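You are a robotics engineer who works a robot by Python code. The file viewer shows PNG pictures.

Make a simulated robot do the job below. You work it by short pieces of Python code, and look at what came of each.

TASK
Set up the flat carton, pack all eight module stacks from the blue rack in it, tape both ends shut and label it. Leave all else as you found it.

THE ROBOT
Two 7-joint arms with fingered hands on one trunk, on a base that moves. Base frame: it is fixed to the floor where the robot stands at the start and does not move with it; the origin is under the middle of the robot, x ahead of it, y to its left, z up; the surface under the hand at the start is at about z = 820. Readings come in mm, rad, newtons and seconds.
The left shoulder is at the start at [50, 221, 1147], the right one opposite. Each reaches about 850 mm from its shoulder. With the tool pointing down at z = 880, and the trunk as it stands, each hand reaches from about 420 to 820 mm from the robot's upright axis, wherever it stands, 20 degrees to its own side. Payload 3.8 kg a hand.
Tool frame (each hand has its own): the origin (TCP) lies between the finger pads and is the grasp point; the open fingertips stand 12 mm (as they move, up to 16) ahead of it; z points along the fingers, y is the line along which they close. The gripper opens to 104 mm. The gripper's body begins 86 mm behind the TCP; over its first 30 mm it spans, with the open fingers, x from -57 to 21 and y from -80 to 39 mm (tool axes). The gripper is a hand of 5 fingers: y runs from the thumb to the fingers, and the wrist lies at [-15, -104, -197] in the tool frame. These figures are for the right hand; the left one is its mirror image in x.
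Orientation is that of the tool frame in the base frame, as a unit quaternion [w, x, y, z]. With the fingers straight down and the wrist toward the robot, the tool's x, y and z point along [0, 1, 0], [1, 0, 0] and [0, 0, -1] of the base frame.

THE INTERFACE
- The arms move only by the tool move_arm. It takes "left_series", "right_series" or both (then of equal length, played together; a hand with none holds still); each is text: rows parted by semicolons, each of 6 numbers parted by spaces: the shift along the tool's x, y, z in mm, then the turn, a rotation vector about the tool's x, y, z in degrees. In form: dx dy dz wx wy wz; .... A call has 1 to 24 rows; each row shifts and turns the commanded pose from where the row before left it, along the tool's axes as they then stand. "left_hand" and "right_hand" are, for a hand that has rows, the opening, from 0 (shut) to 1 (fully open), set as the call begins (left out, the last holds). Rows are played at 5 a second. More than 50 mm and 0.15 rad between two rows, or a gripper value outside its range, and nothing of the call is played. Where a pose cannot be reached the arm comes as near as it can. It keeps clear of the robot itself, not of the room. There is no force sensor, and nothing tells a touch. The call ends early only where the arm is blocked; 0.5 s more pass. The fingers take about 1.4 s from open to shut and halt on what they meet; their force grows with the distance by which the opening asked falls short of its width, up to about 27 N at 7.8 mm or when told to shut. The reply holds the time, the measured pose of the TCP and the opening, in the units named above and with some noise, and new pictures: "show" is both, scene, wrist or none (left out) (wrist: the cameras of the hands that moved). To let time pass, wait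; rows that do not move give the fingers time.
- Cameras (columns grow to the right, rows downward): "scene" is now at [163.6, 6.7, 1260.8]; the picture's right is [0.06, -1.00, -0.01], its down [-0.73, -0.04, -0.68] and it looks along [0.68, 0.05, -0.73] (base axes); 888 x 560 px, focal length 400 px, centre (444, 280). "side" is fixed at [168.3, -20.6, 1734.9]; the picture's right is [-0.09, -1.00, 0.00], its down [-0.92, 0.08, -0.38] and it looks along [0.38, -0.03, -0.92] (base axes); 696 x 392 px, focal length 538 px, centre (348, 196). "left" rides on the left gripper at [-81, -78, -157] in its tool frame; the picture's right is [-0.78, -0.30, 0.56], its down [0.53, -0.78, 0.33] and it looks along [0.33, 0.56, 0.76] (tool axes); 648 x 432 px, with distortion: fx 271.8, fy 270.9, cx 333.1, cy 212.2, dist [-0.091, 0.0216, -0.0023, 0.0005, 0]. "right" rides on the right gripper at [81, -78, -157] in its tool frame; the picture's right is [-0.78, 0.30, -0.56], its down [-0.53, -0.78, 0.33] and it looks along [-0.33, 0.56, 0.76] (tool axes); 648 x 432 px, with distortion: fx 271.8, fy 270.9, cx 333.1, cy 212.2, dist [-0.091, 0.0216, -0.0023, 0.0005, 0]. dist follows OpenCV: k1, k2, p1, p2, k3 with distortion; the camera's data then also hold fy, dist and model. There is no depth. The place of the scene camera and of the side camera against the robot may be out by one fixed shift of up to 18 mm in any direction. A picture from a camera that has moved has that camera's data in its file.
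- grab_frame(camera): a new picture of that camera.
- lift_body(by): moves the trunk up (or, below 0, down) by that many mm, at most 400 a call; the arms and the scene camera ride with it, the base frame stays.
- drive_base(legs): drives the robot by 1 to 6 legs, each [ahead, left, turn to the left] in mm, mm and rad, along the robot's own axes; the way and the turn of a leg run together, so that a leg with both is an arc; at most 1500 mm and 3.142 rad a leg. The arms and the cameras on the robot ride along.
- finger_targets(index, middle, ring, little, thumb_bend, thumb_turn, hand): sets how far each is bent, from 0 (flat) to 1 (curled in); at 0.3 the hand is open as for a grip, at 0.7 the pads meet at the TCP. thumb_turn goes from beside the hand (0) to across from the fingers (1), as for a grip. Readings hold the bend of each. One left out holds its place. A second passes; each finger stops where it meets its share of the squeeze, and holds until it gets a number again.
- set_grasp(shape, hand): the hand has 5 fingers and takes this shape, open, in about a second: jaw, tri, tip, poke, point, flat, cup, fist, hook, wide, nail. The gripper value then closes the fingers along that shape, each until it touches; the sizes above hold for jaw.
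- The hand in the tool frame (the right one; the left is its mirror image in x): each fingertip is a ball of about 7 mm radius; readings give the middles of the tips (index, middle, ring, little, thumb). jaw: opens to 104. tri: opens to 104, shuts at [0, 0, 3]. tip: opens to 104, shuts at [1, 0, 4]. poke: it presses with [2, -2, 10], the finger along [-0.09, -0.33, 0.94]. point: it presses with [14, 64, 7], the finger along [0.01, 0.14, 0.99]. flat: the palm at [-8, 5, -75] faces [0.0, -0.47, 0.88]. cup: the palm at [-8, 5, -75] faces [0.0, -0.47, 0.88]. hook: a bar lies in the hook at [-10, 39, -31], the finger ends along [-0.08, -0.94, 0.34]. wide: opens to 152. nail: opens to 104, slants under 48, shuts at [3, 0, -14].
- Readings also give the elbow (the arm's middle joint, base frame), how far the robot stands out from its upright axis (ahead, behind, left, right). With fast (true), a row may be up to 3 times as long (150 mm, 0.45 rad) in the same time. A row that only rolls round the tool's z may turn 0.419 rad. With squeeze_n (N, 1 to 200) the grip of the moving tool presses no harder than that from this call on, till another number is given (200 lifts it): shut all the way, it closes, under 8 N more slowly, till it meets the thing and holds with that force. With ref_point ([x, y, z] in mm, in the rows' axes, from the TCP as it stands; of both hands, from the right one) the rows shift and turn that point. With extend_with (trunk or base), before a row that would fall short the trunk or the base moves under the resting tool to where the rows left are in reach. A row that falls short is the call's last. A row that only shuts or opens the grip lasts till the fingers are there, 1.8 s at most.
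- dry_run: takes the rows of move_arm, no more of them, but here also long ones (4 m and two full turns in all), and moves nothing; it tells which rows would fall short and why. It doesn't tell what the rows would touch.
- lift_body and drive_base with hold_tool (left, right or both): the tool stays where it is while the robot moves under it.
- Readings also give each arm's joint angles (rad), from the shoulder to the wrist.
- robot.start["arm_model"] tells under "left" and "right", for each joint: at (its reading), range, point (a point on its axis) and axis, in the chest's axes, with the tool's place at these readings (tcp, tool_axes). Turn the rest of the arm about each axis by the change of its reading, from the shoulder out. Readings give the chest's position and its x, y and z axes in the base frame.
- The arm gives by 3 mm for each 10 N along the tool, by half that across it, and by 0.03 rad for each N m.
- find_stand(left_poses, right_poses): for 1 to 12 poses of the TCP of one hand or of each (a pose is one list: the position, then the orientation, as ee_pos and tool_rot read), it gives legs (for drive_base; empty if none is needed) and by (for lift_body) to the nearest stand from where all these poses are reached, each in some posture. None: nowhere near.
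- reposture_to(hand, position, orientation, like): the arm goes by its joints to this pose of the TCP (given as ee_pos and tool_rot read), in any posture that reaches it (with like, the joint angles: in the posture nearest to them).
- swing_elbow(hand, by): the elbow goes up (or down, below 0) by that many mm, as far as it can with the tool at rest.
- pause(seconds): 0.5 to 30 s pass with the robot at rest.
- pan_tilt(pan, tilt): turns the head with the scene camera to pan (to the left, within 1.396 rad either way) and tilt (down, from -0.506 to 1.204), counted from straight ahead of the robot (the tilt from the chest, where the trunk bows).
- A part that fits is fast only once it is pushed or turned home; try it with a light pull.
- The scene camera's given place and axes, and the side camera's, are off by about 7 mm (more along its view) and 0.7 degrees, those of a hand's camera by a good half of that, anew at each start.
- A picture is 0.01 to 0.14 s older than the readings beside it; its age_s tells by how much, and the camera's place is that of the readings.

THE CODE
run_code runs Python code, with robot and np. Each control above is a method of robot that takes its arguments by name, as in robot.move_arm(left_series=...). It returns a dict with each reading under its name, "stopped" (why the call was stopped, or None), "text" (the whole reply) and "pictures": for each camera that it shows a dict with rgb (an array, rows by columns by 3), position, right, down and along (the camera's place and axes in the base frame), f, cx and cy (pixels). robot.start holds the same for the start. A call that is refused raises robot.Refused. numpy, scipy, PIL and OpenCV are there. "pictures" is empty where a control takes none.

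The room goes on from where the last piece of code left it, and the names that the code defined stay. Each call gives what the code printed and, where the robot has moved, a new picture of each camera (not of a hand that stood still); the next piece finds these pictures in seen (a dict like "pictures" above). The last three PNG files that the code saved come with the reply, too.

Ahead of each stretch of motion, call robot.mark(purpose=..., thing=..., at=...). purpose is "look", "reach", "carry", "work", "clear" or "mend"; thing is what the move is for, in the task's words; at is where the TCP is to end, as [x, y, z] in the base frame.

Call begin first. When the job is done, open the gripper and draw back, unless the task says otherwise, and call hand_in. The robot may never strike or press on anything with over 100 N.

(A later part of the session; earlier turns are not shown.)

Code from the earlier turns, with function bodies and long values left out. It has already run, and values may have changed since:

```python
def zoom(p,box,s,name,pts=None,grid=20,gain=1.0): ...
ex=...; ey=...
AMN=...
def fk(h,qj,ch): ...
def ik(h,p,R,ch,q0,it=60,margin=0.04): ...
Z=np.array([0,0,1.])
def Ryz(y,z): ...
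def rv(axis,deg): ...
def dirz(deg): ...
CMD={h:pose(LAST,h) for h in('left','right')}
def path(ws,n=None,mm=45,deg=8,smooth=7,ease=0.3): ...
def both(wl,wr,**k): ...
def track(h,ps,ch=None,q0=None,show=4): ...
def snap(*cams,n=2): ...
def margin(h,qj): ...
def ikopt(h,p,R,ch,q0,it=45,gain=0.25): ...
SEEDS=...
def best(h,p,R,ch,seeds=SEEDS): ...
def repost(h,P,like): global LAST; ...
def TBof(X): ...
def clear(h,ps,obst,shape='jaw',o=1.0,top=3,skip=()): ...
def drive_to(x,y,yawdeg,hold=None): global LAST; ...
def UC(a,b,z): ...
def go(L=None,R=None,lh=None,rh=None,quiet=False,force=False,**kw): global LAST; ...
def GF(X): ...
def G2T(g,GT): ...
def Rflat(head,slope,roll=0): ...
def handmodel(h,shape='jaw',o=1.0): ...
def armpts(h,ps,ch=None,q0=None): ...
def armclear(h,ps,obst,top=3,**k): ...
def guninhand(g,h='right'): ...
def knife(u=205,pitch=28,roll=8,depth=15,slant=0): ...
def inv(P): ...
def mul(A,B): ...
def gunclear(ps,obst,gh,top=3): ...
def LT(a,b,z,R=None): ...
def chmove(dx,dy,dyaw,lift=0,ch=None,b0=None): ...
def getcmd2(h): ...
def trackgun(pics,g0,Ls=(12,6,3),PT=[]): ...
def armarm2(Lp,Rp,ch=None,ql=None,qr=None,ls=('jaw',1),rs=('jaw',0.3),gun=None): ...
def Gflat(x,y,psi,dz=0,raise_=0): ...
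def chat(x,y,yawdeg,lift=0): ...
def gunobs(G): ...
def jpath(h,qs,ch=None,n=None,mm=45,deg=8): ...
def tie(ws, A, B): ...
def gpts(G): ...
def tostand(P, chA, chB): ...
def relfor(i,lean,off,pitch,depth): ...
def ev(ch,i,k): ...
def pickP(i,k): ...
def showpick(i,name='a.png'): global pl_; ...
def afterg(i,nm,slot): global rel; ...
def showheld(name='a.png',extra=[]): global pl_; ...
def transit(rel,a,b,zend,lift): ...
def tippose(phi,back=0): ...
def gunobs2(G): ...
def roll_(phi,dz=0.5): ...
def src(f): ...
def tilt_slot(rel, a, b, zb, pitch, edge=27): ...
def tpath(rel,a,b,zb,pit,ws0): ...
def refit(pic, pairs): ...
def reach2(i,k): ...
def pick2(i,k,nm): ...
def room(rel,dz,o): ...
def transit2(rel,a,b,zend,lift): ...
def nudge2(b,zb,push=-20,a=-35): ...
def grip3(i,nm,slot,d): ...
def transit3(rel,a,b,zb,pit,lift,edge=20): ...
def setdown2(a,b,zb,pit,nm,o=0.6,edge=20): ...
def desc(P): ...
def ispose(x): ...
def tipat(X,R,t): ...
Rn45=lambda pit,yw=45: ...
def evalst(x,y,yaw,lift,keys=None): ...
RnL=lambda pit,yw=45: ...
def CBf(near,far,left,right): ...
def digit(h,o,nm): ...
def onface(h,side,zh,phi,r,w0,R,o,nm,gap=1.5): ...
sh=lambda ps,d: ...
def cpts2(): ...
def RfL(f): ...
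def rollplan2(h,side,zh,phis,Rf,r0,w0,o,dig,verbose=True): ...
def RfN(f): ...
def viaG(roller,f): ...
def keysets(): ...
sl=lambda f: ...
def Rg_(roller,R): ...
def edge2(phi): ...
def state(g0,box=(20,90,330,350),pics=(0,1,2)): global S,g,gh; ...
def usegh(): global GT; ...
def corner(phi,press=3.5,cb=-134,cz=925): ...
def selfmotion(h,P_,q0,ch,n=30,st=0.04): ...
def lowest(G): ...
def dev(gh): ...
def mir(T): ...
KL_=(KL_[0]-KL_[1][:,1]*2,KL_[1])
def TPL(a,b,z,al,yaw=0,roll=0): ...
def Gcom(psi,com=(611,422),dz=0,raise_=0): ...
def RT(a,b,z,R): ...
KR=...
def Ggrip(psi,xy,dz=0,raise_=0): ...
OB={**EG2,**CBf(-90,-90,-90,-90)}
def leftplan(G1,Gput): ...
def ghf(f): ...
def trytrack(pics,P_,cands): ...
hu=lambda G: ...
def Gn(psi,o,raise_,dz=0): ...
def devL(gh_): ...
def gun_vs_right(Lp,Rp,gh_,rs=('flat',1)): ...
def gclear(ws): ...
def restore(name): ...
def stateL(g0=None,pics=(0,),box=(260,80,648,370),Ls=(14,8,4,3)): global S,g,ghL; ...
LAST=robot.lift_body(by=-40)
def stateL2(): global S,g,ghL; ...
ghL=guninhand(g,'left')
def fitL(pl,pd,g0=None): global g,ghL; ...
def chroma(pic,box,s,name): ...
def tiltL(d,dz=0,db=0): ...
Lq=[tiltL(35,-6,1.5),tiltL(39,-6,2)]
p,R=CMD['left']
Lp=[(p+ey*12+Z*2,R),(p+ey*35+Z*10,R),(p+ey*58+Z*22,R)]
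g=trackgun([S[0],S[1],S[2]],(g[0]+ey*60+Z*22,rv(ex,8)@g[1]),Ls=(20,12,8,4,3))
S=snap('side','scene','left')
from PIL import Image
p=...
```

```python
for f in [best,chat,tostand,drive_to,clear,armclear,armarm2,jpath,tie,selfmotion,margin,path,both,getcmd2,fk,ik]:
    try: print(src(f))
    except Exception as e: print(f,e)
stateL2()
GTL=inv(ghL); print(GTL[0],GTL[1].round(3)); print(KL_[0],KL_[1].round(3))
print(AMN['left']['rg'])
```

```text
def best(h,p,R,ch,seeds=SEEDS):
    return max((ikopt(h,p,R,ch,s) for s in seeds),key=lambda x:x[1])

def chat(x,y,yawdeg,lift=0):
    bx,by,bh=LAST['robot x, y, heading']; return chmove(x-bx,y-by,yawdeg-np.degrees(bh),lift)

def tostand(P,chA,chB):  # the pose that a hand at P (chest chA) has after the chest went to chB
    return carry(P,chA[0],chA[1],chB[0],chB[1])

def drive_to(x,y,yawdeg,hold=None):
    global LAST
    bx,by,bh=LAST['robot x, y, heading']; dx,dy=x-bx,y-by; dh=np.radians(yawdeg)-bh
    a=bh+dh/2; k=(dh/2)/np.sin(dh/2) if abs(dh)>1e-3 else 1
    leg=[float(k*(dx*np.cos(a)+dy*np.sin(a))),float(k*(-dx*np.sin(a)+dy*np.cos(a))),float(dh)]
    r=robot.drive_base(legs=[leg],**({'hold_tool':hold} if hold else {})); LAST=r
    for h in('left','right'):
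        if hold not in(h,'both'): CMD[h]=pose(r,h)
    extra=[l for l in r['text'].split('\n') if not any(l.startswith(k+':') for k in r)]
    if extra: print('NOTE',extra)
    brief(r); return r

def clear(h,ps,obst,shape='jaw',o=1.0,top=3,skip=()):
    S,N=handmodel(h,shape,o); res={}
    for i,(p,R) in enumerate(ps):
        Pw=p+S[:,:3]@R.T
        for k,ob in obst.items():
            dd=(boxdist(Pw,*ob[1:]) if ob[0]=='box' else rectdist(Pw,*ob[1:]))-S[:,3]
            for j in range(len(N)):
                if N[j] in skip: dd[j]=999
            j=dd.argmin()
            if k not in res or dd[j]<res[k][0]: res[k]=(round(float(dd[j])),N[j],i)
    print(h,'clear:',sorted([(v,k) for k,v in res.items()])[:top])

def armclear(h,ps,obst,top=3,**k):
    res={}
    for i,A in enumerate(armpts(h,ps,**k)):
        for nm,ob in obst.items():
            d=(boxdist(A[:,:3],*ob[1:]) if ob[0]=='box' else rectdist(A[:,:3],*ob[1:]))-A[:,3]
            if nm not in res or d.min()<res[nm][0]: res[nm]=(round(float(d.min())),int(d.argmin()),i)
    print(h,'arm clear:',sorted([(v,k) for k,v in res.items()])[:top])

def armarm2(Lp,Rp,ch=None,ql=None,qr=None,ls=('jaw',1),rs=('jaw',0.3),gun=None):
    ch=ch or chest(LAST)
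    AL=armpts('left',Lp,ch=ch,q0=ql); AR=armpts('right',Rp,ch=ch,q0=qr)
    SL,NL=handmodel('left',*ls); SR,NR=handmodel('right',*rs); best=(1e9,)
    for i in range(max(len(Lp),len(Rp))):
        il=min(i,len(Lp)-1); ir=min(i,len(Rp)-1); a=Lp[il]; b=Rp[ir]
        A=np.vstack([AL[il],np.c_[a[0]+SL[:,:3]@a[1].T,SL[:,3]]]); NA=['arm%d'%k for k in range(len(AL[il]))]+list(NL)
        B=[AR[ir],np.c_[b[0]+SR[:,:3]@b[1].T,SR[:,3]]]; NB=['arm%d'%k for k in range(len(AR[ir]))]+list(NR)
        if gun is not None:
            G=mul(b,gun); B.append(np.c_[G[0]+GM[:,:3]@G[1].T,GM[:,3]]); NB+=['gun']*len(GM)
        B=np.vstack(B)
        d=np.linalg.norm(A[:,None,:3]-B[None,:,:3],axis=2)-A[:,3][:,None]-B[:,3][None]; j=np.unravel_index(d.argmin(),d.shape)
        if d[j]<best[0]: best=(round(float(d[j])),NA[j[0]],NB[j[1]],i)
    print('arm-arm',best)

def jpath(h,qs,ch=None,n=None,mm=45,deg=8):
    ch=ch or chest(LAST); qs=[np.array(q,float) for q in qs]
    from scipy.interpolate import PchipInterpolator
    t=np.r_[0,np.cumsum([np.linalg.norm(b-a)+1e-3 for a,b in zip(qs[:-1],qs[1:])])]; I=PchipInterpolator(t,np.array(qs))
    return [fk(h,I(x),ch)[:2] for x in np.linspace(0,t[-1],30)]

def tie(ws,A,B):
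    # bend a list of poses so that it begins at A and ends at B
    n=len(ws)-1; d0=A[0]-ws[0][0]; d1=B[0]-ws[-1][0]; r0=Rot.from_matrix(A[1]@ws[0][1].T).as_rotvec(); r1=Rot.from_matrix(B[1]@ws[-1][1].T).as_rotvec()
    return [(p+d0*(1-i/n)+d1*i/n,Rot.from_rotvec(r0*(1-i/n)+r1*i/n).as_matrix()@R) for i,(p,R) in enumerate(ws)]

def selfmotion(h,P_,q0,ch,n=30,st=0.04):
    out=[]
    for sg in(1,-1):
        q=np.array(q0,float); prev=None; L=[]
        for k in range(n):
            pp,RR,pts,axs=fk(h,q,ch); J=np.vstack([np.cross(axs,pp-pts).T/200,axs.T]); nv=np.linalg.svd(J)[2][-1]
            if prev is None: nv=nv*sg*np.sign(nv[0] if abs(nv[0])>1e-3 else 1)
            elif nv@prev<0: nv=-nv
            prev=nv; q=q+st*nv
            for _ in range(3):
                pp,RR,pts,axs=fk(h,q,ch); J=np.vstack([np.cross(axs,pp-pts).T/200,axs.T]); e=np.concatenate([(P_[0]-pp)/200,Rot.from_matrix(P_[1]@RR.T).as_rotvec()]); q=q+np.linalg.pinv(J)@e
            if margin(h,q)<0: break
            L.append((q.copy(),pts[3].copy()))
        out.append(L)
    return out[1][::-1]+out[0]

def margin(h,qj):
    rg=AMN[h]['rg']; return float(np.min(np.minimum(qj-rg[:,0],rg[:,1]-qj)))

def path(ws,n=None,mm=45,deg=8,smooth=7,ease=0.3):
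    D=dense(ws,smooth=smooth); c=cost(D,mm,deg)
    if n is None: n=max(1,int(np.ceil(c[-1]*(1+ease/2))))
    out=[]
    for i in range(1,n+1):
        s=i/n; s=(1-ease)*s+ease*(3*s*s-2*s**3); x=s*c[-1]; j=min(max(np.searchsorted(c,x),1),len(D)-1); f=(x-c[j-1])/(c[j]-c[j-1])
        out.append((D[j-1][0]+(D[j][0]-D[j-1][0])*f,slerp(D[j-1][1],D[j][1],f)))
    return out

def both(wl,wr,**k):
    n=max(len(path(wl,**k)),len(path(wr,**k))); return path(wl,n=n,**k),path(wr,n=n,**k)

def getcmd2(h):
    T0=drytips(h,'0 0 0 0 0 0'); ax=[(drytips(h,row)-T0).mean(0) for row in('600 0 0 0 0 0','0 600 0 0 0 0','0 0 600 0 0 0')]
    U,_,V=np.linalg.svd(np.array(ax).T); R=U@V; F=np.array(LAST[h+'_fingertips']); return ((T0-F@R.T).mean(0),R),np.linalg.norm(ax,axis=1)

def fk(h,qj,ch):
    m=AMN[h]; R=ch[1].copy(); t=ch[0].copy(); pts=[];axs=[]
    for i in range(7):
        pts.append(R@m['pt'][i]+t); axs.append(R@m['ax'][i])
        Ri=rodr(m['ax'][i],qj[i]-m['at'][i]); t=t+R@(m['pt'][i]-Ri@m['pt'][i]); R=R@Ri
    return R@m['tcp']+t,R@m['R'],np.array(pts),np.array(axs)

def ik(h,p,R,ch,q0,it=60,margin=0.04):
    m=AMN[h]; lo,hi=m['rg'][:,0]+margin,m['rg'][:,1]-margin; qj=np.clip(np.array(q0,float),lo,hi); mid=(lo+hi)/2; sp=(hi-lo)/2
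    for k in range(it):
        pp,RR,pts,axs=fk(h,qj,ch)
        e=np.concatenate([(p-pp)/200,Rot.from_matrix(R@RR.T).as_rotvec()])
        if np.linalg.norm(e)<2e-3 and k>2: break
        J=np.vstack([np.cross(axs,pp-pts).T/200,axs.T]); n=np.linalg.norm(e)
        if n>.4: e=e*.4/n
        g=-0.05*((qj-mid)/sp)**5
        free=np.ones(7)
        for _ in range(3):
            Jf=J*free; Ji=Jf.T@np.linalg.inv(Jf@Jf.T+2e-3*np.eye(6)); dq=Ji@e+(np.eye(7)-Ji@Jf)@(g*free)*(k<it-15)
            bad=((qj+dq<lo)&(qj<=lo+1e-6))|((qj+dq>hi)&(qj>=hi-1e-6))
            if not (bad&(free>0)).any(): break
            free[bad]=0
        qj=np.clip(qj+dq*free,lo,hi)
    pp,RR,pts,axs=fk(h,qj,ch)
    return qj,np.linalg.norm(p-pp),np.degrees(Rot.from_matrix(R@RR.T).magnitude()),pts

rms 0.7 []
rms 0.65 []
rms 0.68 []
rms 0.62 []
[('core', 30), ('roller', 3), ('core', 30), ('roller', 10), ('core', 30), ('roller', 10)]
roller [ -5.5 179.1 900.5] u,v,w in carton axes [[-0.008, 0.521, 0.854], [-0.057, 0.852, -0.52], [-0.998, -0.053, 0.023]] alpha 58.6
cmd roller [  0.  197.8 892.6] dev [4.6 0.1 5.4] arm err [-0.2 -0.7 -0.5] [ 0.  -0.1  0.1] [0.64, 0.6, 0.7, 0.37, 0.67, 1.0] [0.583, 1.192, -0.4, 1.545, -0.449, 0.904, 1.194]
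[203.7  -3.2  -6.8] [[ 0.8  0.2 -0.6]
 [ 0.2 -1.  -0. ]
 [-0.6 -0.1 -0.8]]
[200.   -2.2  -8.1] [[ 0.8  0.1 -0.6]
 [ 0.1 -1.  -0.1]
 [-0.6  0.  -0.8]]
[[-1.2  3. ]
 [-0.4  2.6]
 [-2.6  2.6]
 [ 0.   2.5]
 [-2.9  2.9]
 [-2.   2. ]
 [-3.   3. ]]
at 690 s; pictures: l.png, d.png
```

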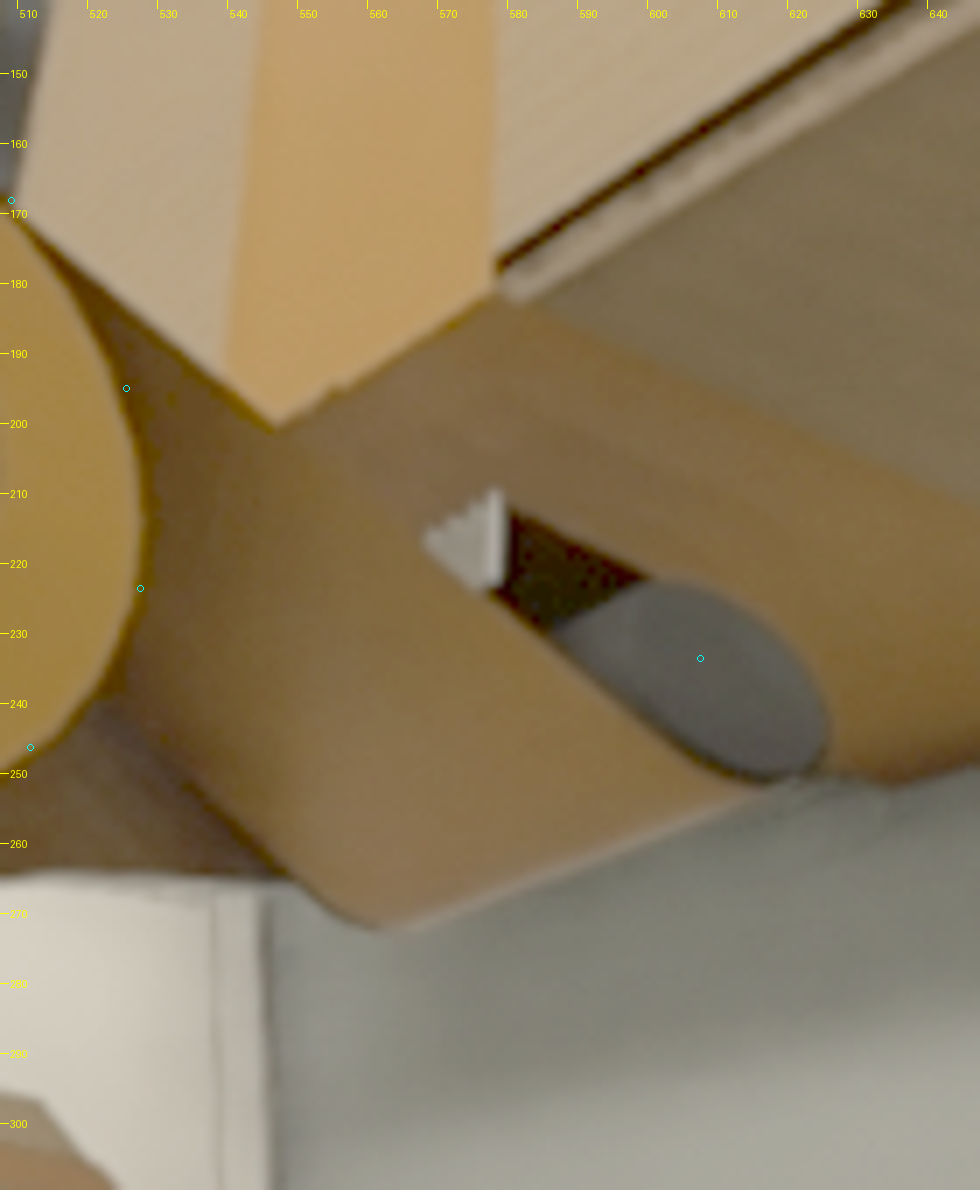

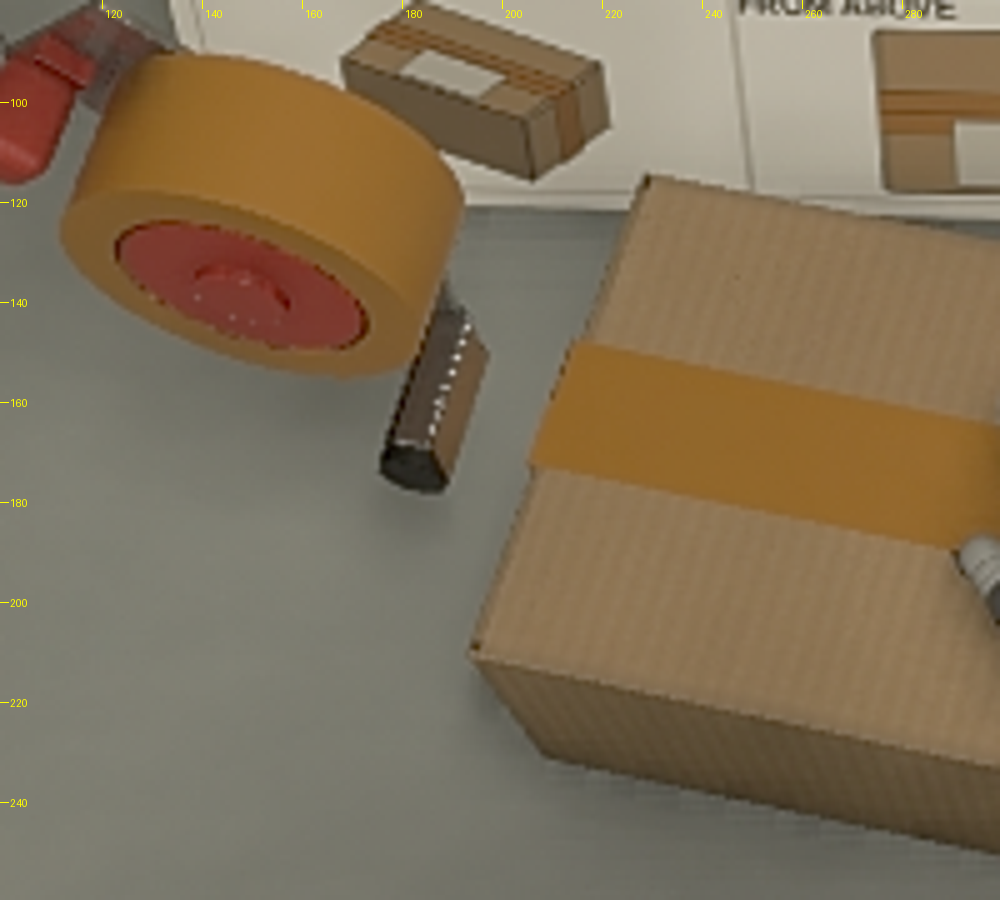

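```python
import time
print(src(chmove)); print(len(SEEDS))
seedsP=[[1.65,0.47,-2.07,1.34,-1.61,1.7,0.75],[0.58,1.19,-0.4,1.5,-0.45,0.9,1.2],[1.2,1.2,-1.5,1.2,-1.5,1.5,0.8],[0.1,0.1,-0.1,1.8,-0.8,-1.6,2.15],[1,0.5,0.5,1.2,-2.3,1.5,0]]
t0=time.time()
for psi in(-100,-110):
    G=Gcom(psi,raise_=3); P=mul(G,GTL)
    print('psi',psi,P[0].round(),'wrist',(P[0]+P[1]@np.array([15,-104,-197])).round())
    for (x,y,yaw) in[(62.7,72.8,-2.8),(100,72,-2.8),(100,72,-20),(100,72,-35),(90,0,-20),(90,0,-40),(80,-80,-40),(110,150,-20)]:
        out=[]
        for lift in(-100,0,100):
            ch=chat(x,y,yaw,lift); b=max((ikopt('left',P[0],P[1],ch,s) for s in seedsP),key=lambda x:x[1])
            out.append('%d: %.2f %s'%(lift,b[1],np.round(b[0],1).tolist()))
        print((x,y,yaw),out)
print(time.time()-t0)
```

```text
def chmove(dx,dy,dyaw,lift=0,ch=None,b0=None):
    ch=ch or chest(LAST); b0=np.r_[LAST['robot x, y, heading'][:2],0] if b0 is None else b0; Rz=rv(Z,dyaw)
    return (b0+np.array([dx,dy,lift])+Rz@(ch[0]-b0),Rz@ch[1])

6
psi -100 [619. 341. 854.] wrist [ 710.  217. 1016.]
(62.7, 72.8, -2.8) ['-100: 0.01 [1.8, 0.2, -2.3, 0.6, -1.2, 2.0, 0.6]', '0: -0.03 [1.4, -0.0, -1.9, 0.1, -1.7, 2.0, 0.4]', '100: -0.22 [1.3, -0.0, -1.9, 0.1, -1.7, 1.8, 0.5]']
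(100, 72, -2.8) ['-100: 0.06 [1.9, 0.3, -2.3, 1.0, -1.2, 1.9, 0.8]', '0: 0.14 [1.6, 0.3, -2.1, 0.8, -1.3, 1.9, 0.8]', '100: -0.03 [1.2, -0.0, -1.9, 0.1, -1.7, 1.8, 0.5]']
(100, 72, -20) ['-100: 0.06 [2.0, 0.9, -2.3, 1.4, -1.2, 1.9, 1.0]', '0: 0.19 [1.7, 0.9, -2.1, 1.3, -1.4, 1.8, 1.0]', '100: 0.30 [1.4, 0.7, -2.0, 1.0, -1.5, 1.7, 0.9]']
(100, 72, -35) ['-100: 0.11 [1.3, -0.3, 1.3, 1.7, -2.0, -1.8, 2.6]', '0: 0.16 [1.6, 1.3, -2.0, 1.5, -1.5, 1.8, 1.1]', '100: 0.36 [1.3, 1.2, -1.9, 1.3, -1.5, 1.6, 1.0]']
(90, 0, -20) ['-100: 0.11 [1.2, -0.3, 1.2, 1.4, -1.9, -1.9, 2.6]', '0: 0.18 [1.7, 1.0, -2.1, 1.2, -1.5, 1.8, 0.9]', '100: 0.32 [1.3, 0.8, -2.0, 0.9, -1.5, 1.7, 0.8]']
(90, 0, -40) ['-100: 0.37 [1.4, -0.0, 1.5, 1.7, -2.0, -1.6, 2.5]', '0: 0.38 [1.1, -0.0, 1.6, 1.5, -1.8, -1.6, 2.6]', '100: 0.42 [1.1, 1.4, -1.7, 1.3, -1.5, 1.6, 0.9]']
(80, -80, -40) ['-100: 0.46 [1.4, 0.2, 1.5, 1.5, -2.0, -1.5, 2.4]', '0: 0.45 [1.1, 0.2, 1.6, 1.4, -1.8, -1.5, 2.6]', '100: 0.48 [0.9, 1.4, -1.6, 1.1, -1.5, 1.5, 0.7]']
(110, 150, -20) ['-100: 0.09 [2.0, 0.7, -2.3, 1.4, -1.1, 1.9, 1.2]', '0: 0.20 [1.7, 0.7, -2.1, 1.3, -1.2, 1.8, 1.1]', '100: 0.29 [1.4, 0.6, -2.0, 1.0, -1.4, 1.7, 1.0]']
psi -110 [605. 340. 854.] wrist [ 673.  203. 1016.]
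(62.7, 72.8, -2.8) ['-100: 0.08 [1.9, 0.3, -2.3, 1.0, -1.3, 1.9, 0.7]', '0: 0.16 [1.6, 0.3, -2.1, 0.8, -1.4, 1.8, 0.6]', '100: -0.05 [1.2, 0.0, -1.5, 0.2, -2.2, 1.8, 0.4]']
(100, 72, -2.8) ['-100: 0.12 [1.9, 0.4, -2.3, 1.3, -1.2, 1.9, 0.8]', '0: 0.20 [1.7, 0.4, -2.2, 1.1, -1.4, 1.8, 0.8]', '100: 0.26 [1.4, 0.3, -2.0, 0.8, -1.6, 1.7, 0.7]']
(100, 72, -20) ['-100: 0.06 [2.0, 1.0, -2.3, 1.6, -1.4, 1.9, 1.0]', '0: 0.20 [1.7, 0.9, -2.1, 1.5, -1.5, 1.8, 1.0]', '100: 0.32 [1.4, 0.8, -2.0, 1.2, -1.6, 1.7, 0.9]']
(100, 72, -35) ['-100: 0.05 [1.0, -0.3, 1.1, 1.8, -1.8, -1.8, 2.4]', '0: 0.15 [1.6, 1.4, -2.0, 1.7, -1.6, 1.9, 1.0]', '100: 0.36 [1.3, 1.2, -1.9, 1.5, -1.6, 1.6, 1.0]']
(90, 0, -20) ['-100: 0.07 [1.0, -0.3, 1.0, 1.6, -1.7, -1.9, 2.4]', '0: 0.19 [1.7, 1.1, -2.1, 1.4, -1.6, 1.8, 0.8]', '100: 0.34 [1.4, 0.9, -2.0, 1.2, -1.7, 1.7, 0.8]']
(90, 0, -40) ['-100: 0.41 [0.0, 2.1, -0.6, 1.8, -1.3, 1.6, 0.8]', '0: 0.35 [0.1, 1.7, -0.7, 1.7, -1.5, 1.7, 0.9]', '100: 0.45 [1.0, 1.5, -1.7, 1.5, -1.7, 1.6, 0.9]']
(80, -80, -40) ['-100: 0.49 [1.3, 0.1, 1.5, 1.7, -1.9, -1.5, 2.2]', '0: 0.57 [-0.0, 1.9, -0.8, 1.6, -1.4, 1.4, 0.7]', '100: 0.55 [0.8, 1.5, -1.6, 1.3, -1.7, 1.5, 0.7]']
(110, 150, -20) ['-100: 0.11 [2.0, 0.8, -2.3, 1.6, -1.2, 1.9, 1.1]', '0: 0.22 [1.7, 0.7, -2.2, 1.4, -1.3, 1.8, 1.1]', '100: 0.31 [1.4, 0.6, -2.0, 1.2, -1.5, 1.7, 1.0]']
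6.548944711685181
at 690 s; pictures: none, as the robot has not moved
```

```python
import linecache
hits=[]
for n in range(330,452):
    L=linecache.getlines('code%d'%n)
    s=''.join(L)
    if 'finger_targets' in s: hits.append(n)
print(hits)
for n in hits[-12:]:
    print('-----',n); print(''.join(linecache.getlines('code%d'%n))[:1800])
```

```text
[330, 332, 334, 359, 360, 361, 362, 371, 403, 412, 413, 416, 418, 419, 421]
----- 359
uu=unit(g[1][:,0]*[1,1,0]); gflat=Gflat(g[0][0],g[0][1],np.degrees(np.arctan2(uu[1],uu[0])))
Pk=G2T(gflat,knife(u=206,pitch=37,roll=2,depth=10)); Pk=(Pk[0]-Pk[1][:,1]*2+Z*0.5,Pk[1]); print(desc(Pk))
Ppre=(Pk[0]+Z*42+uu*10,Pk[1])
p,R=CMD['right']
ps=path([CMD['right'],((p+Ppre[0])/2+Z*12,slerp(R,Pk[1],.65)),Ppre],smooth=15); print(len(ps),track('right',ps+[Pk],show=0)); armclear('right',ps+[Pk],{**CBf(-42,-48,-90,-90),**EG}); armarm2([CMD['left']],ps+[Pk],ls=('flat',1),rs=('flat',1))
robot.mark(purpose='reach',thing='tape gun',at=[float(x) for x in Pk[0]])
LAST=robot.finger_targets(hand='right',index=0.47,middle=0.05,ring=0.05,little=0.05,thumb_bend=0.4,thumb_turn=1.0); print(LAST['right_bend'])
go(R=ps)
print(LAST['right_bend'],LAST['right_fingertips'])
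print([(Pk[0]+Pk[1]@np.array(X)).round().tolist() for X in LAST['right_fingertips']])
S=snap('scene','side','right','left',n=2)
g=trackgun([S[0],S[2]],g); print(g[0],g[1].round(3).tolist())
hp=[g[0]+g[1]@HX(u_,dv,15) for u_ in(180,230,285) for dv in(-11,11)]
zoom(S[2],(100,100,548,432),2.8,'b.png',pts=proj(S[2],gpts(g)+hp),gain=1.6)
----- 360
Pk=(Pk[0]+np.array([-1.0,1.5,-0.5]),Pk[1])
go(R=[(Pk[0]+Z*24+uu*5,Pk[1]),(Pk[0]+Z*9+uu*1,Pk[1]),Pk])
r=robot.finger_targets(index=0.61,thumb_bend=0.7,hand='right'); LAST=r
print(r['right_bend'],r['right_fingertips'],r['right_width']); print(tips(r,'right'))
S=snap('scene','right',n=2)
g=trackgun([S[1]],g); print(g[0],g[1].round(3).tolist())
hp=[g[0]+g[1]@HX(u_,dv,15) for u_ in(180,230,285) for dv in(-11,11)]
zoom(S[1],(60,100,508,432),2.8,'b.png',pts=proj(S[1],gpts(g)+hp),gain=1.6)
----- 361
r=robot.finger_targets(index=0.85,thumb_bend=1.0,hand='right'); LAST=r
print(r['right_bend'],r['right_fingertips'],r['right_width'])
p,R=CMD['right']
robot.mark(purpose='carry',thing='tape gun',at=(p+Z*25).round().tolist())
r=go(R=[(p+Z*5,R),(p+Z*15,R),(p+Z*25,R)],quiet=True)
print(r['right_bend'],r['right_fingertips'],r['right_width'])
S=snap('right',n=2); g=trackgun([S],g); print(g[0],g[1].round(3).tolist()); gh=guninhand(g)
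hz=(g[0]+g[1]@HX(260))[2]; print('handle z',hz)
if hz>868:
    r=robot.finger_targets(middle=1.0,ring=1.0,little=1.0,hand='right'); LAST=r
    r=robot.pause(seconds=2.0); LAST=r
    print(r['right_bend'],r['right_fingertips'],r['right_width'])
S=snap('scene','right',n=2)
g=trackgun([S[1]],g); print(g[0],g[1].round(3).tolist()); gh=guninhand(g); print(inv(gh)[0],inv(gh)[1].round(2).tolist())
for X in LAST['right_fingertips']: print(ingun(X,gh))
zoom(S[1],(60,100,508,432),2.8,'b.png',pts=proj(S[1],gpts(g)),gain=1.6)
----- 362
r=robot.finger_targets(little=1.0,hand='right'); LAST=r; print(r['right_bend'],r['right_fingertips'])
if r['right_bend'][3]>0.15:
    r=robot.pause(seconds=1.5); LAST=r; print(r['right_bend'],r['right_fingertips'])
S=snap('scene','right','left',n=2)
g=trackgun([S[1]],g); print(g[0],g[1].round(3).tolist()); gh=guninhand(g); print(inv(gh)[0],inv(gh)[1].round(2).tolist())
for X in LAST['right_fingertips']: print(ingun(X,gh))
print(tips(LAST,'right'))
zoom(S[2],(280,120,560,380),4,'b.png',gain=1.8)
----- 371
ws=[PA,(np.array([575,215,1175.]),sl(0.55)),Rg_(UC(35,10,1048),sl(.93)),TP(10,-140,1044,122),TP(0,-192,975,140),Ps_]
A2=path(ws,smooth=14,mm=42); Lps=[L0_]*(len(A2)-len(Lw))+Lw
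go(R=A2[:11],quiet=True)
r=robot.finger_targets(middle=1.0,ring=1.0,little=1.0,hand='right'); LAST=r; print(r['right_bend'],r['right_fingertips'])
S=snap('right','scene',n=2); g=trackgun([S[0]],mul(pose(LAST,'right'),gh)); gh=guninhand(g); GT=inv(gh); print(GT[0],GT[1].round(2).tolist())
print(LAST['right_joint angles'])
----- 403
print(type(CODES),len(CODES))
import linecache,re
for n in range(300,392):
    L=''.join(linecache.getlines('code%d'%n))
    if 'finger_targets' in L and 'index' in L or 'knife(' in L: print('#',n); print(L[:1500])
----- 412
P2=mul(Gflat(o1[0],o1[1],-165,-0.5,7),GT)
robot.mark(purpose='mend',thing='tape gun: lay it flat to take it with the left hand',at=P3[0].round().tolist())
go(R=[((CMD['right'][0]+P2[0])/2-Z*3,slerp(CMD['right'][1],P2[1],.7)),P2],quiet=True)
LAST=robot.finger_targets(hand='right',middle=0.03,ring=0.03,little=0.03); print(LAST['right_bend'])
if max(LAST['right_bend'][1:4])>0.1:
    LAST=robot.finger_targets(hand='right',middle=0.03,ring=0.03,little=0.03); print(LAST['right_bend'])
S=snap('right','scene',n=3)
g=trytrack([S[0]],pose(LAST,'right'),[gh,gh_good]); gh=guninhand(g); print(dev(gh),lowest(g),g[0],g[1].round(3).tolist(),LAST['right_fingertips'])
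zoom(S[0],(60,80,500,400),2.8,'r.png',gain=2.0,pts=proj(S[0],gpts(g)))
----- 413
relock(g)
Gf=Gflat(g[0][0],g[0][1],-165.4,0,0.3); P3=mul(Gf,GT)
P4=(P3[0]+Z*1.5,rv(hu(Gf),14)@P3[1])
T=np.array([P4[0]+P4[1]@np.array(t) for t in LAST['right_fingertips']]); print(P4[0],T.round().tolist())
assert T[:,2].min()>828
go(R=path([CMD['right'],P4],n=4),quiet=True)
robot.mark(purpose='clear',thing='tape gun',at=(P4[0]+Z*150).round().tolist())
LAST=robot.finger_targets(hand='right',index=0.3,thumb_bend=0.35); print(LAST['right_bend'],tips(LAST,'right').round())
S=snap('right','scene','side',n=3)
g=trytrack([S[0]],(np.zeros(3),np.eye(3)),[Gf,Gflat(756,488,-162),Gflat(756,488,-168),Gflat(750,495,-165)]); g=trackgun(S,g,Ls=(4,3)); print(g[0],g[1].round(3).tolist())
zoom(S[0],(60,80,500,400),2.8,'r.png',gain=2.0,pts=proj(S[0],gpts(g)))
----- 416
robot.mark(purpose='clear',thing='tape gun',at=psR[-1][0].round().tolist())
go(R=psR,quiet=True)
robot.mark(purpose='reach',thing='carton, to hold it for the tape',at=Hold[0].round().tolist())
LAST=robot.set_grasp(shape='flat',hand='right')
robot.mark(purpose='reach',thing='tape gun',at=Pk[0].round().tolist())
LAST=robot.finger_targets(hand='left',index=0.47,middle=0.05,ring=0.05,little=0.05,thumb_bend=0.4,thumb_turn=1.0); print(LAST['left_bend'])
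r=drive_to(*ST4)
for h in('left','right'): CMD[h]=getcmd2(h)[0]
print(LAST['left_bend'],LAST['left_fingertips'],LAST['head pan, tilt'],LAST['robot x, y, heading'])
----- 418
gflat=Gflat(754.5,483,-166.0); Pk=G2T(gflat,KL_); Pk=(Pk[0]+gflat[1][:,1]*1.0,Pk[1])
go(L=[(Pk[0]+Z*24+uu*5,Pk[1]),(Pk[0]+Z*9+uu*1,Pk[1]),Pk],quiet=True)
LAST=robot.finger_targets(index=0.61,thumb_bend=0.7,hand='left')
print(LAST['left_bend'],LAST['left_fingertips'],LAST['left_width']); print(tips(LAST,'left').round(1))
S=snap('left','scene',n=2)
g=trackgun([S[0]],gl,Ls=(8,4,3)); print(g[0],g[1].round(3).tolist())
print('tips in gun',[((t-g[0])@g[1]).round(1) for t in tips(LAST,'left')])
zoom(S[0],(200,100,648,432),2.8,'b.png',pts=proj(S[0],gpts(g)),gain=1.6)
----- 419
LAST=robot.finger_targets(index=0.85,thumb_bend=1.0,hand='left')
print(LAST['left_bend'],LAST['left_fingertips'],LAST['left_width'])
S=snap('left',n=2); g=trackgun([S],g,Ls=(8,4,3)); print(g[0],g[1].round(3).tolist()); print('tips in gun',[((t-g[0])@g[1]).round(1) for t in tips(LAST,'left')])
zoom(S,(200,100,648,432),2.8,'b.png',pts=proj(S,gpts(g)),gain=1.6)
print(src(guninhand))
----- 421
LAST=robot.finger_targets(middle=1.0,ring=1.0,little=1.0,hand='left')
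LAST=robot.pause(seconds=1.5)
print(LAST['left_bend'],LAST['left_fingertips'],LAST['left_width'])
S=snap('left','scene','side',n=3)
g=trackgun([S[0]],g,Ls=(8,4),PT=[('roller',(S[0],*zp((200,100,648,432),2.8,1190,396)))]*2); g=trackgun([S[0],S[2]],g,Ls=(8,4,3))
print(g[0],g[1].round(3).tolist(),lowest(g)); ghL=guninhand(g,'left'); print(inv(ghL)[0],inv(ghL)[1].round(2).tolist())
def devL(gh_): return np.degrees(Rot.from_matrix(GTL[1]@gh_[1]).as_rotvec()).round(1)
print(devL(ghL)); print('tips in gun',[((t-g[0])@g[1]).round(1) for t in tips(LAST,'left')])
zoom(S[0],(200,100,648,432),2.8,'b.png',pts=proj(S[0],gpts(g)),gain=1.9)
at 690 s; pictures: none, as the robot has not moved
```

```python
S=snap('side','scene',n=4)
zoom(S[0],(160,20,460,130),4.5,'a.png',gain=1.2)
zoom(S[1],(690,160,850,300),7,'b.png',gain=1.2,grid=20)
zoom(S[1],(540,100,720,240),6,'c.png',gain=1.2,grid=20)
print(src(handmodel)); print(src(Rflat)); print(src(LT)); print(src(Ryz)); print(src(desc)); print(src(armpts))
print({k:(v[0],)+tuple(np.round(x,1).tolist() for x in v[1:]) for k,v in OB.items()})
print([ (k,desc(KR[k])) for k in ('lab','lab2')])
```

```text
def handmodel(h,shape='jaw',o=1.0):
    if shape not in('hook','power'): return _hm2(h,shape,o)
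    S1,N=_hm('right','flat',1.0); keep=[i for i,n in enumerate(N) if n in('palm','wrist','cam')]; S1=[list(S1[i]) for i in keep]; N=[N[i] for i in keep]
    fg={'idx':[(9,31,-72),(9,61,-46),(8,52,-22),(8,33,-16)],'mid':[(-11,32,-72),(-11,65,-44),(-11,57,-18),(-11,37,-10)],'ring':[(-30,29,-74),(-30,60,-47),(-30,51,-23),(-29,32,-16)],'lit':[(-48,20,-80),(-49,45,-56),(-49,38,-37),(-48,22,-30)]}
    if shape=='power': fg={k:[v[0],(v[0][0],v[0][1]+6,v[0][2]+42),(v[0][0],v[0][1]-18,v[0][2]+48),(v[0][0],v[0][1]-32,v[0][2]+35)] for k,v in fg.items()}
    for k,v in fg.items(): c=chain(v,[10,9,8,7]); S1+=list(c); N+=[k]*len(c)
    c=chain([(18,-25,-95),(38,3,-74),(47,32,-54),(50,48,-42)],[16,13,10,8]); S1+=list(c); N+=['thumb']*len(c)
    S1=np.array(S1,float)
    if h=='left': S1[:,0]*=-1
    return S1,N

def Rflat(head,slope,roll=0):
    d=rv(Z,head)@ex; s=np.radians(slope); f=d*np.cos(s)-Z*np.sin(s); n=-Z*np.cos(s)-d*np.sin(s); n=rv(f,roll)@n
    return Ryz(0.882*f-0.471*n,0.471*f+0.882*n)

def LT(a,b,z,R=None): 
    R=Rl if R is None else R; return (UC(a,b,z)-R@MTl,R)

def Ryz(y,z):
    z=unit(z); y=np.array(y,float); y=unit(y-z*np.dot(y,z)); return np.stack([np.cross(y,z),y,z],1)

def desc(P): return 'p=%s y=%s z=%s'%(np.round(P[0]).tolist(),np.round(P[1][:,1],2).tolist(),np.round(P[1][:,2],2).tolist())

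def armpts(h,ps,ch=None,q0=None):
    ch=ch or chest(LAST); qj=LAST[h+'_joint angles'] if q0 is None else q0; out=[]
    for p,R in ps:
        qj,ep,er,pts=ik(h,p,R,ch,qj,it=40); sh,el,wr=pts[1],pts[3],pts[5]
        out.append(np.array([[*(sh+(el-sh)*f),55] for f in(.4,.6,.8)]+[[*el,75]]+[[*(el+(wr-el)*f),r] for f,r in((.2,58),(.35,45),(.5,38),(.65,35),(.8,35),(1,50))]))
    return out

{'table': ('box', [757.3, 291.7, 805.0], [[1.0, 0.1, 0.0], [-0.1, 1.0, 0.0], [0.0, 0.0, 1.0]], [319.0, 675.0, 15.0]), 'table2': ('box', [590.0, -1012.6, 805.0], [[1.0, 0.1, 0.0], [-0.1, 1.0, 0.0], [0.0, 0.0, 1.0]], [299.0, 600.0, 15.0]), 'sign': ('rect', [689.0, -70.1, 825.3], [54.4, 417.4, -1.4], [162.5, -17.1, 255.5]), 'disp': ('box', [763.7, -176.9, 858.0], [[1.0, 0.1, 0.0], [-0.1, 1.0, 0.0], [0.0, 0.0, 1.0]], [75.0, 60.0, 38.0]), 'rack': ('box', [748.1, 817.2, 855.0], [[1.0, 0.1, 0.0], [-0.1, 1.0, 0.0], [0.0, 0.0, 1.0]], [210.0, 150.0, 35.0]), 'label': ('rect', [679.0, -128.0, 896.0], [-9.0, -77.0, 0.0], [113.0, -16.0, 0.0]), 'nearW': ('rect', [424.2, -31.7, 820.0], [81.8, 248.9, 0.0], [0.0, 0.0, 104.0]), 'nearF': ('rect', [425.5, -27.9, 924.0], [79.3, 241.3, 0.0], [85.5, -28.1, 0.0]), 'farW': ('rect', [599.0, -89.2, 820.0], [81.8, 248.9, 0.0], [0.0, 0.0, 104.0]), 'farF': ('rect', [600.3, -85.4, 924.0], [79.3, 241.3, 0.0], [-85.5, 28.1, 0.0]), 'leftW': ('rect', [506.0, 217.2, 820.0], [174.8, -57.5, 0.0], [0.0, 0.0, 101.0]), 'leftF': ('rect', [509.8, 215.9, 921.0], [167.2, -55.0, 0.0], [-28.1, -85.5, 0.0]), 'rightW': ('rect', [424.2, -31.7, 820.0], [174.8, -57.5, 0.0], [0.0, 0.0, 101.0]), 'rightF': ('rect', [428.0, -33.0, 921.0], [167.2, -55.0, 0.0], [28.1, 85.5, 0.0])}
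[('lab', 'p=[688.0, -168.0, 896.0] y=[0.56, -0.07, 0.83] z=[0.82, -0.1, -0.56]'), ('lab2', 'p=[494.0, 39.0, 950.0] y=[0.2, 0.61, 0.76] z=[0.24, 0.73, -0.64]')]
at 690 s; pictures: a.png, b.png, c.png
```

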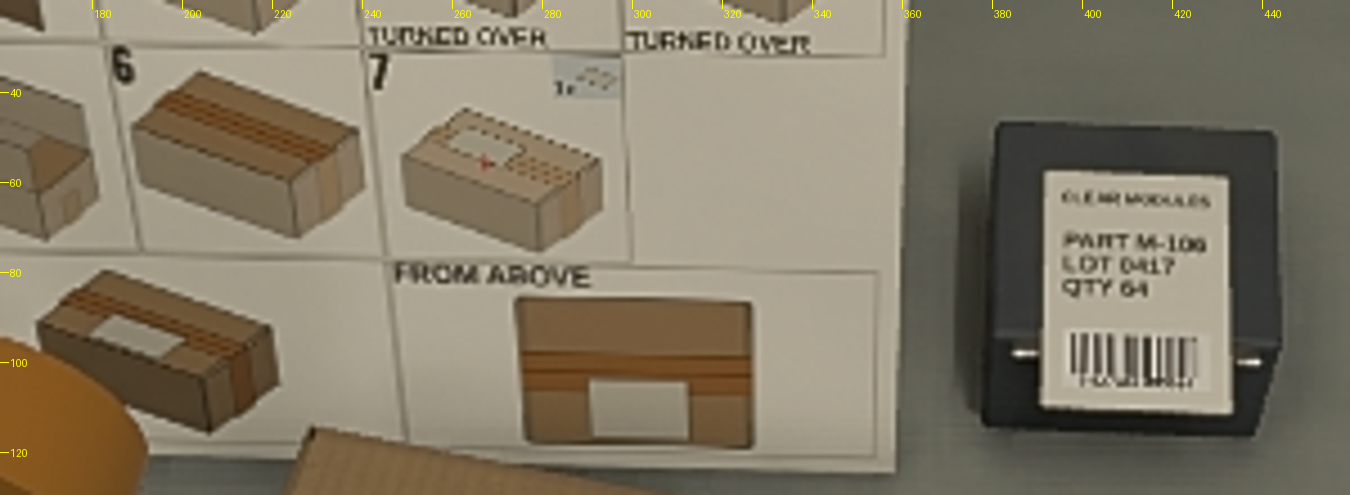

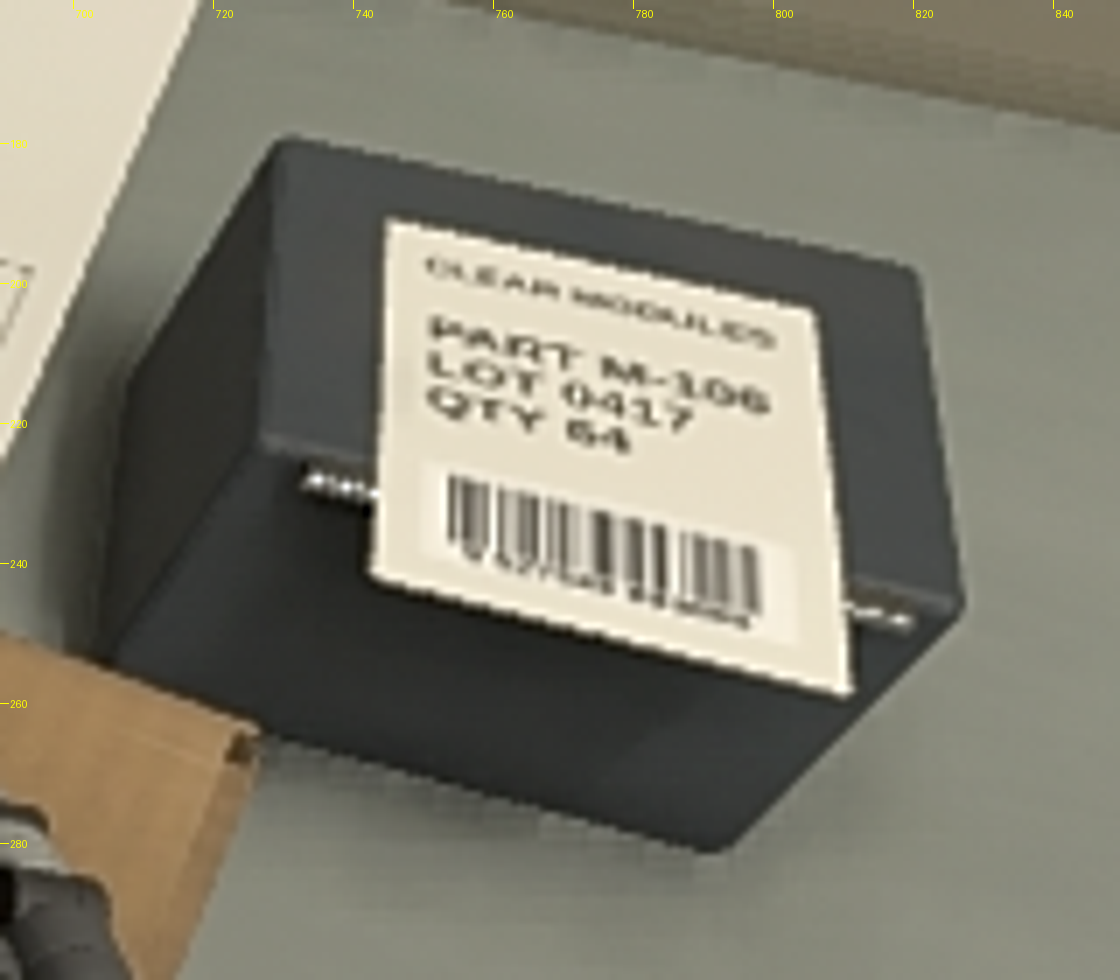

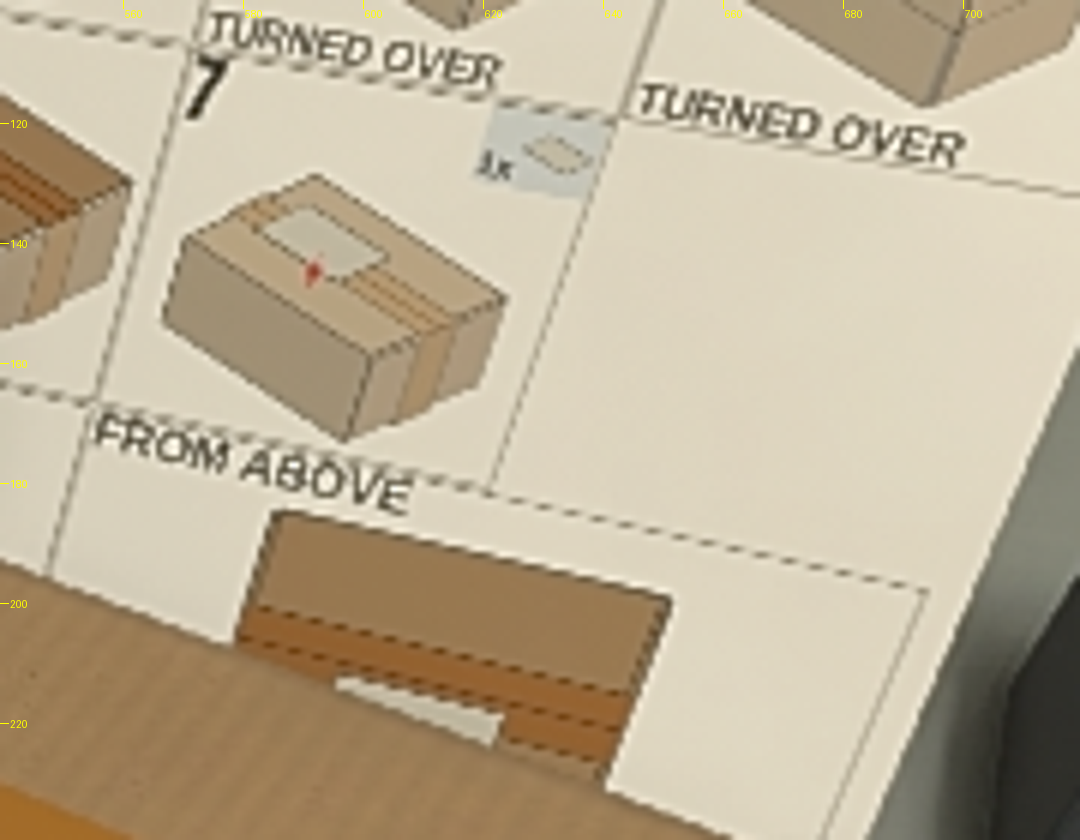

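```python
def Rlab(head,pitch,roll=0):
    d=dirz(head)[0]; s=np.radians(pitch); z=d*np.cos(s)-Z*np.sin(s); y=Z*np.cos(s)+d*np.sin(s); y=rv(z,roll)@y
    return Ryz(y,z)
Pl1=(np.array([688,-168,896.]),Rlab(-7.5,32)); Pl2=(UC(-48,-42,950),Rlab(71.8,35))
Plp=LT(-48,10,930,Rflat(-50,15,0))
seedsR=[LAST['right_joint angles'],[0.7,0.8,-1.2,2.25,-0.05,-1.1,1.1]]+list(SEEDS)
def tabledist(x,y): return -TBof(np.array([x,y,820.]))[0]
for (x,y,yaw,lift) in[(62.7,72.8,-2.8,0),(100,72,-2.8,0),(100,72,-12,0),(100,72,-20,0),(100,72,-20,40),(95,30,-20,0),(95,30,-20,40),(90,0,-30,40)]:
    ch=chat(x,y,yaw,lift); out=[]
    for psi in(-92,-100):
        P=G2T(Gcom(psi),KL_); b=max((ikopt('left',P[0],P[1],ch,s) for s in seedsP[:3]),key=lambda x:x[1]); out.append('psi%d %.2f %s elb %s'%(psi,b[1],np.round(b[0],1).tolist(),b[2][3].round().tolist()))
    for P in(Pl1,Pl2):
        b=best('right',P[0],P[1],ch,seedsR); out.append('R %.2f %s'%(b[1],np.round(b[0],1).tolist()))
    b=best('left',Plp[0],Plp[1],ch); out.append('Lp %.2f %s'%(b[1],np.round(b[0],1).tolist()))
    print((x,y,yaw,lift),'edge %.0f'%tabledist(x,y)); [print('    ',o) for o in out]
for psi in(-92,-100,-110):
    P=G2T(Gcom(psi),KL_); print(psi,desc(P),(P[0]+P[1]@np.array([15,-104,-197])).round()); clear('left',[P],{k:v for k,v in OB.items() if k!='table'},'jaw',0.5)
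```

```text
Traceback (most recent call last):
  File "code455", line 15, in <module>
    print((x,y,yaw,lift),'edge %.0f'%tabledist(x,y)); [print('    ',o) for o in out]
                                     ~~~~~~~~~^^^^^
  File "code455", line 7, in tabledist
    def tabledist(x,y): return -TBof(np.array([x,y,820.]))[0]
                                ~~~~^^^^^^^^^^^^^^^^^^^^^^
  File "code54", line 36, in TBof
    def TBof(X): X=np.atleast_2d(X)-T0; return np.stack([X@tx,X@ty,X[:,2]+820],1)
                   ~~~~~~~~~~~~~~~~^~~
ValueError: setting an array element with a sequence. The requested array has an inhomogeneous shape after 2 dimensions. The detected shape was (2, 3) + inhomogeneous part.
at 690 s; pictures: none, as the robot has not moved
```

```python
def tabledist(x,y): return -(np.array([x-355,y+337,0.])@dirz(-7.31)[0])
for (x,y,yaw,lift) in[(62.7,72.8,-2.8,0),(100,72,-2.8,0),(100,72,-12,0),(100,72,-20,0),(100,72,-20,40),(95,30,-20,0),(95,30,-20,40),(90,0,-30,40)]:
    ch=chat(x,y,yaw,lift); out=[]
    for psi in(-92,-100):
        P=G2T(Gcom(psi),KL_); b=max((ikopt('left',P[0],P[1],ch,s) for s in seedsP[:3]),key=lambda x:x[1]); out.append('psi%d %.2f %s elb %s'%(psi,b[1],np.round(b[0],1).tolist(),b[2][3].round().tolist()))
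    for P in(Pl1,Pl2):
        b=best('right',P[0],P[1],ch,seedsR); out.append('R %.2f %s'%(b[1],np.round(b[0],1).tolist()))
    b=best('left',Plp[0],Plp[1],ch); out.append('Lp %.2f %s'%(b[1],np.round(b[0],1).tolist()))
    print((x,y,yaw,lift),'edge %.0f'%tabledist(x,y)); [print('    ',o) for o in out]
for psi in(-92,-100,-110):
    P=G2T(Gcom(psi),KL_); print(psi,desc(P),(P[0]+P[1]@np.array([15,-104,-197])).round()); clear('left',[P],{k:v for k,v in OB.items() if k!='table'},'jaw',0.5)
```

```text
(62.7, 72.8, -2.8, 0) edge 342
     psi-92 -0.94 [1.3, -0.2, -2.2, 0.2, -1.4, 2.0, 0.1] elb [358.0, 188.0, 1068.0]
     psi-100 -0.39 [1.4, -0.0, -2.1, 0.3, -1.6, 2.0, 0.3] elb [383.0, 237.0, 1094.0]
     R 0.88 [0.5, 0.7, -0.9, 1.6, -1.1, -0.8, 1.9]
     R 0.61 [0.3, 0.7, -0.5, 1.9, -0.9, 0.7, 1.7]
     Lp 0.34 [0.2, 1.0, -0.4, 2.2, -1.7, 0.9, 2.6]
(100, 72, -2.8, 0) edge 305
     psi-92 -0.09 [1.4, -0.0, -2.0, 0.1, -1.5, 2.0, 0.4] elb [420.0, 239.0, 1093.0]
     psi-100 0.02 [1.5, 0.1, -2.1, 0.5, -1.4, 2.0, 0.5] elb [432.0, 287.0, 1116.0]
     R 0.74 [0.4, 0.8, -0.9, 1.8, -1.1, -0.9, 1.8]
     R 0.48 [0.2, 0.8, -0.5, 2.0, -0.9, 0.6, 1.7]
     Lp 0.21 [0.1, 1.1, -0.3, 2.3, -1.8, 0.8, 2.6]
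(100, 72, -12, 0) edge 305
     psi-92 0.04 [1.5, 0.4, -2.2, 0.6, -1.3, 2.0, 0.7] elb [467.0, 307.0, 1129.0]
     psi-100 0.10 [1.6, 0.5, -2.2, 0.9, -1.3, 1.9, 0.7] elb [467.0, 332.0, 1151.0]
     R 0.87 [0.5, 0.6, -0.9, 1.6, -1.1, -0.7, 1.8]
     R 0.61 [0.4, 0.7, -0.7, 1.9, -1.0, 0.7, 1.7]
     Lp 0.11 [-0.2, 1.9, -0.3, 2.4, -1.1, 0.0, 2.4]
(100, 72, -20, 0) edge 305
     psi-92 0.09 [1.6, 0.7, -2.2, 0.9, -1.2, 1.9, 0.8] elb [491.0, 338.0, 1152.0]
     psi-100 0.13 [1.6, 0.7, -2.2, 1.1, -1.3, 1.9, 0.8] elb [487.0, 354.0, 1163.0]
     R 0.84 [0.7, 0.4, -1.1, 1.5, -1.1, -0.7, 1.8]
     R 0.73 [0.6, 0.5, -0.9, 1.8, -0.9, 0.7, 1.7]
     Lp 0.03 [1.1, 1.9, -1.6, 2.5, -1.5, 0.2, 2.6]
(100, 72, -20, 40) edge 305
     psi-92 0.13 [1.5, 0.6, -2.1, 0.8, -1.3, 1.9, 0.8] elb [489.0, 319.0, 1160.0]
     psi-100 0.17 [1.5, 0.7, -2.1, 1.0, -1.4, 1.8, 0.8] elb [487.0, 339.0, 1174.0]
     R 0.79 [0.6, 0.4, -1.1, 1.4, -1.3, -0.7, 2.0]
     R 0.83 [0.5, 0.5, -0.9, 1.7, -0.9, 0.8, 1.6]
     Lp 0.11 [-0.8, 0.8, 0.4, 2.4, -1.8, 0.8, 2.4]
(95, 30, -20, 0) edge 305
     psi-92 0.10 [1.6, 0.7, -2.2, 0.9, -1.3, 1.9, 0.7] elb [480.0, 313.0, 1150.0]
     psi-100 0.13 [1.6, 0.8, -2.2, 1.1, -1.4, 1.9, 0.7] elb [474.0, 332.0, 1162.0]
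     R 0.76 [0.7, 0.4, -1.1, 1.5, -1.1, -0.8, 1.8]
     R 0.75 [0.6, 0.5, -1.0, 1.8, -1.0, 0.7, 1.7]
     Lp 0.09 [-0.7, 0.6, 0.6, 2.4, -1.7, 1.1, 2.3]
(95, 30, -20, 40) edge 305
     psi-92 0.13 [1.4, 0.7, -2.1, 0.7, -1.3, 1.9, 0.7] elb [479.0, 293.0, 1158.0]
     psi-100 0.17 [1.5, 0.8, -2.1, 1.0, -1.4, 1.8, 0.7] elb [476.0, 318.0, 1173.0]
     R 0.71 [0.7, 0.3, -1.2, 1.3, -1.2, -0.8, 2.0]
     R 0.85 [1.0, 0.6, -1.5, 1.7, -0.1, 0.5, 1.0]
     Lp 0.17 [-0.5, 0.3, 0.5, 2.3, -1.9, 1.3, 2.2]
(90, 0, -30, 40) edge 306
     psi-92 0.18 [1.4, 1.0, -2.1, 1.0, -1.4, 1.8, 0.7] elb [490.0, 295.0, 1174.0]
     psi-100 0.20 [1.4, 1.1, -2.1, 1.2, -1.5, 1.8, 0.7] elb [482.0, 315.0, 1183.0]
     R 0.45 [0.8, 0.1, -1.4, 1.1, -1.2, -0.7, 2.0]
     R 0.67 [1.1, 0.3, -1.6, 1.5, -0.1, 0.6, 1.1]
     Lp 0.18 [0.8, 2.1, -1.7, 2.3, 0.3, 0.3, 0.7]
-92 p=[631.0, 346.0, 842.0] y=[-0.99, -0.1, 0.03] z=[-0.09, 0.6, -0.8] [752. 227. 987.]
left clear: [((7, 'wrist', 0), 'sign'), ((57, 'wrist', 0), 'farW'), ((58, 'wrist', 0), 'leftW')]
-100 p=[620.0, 344.0, 842.0] y=[-1.0, 0.04, 0.03] z=[-0.0, 0.6, -0.8] [724. 209. 987.]
left clear: [((29, 'wrist', 0), 'sign'), ((31, 'wrist', 0), 'farW'), ((33, 'wrist', 0), 'leftW')]
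-110 p=[607.0, 344.0, 842.0] y=[-0.98, 0.22, 0.03] z=[0.1, 0.59, -0.8] [685. 193. 987.]
left clear: [((11, 'wrist', 0), 'farW'), ((13, 'wrist', 0), 'farF'), ((14, 'wrist', 0), 'leftF')]
at 690 s; pictures: none, as the robot has not moved
```

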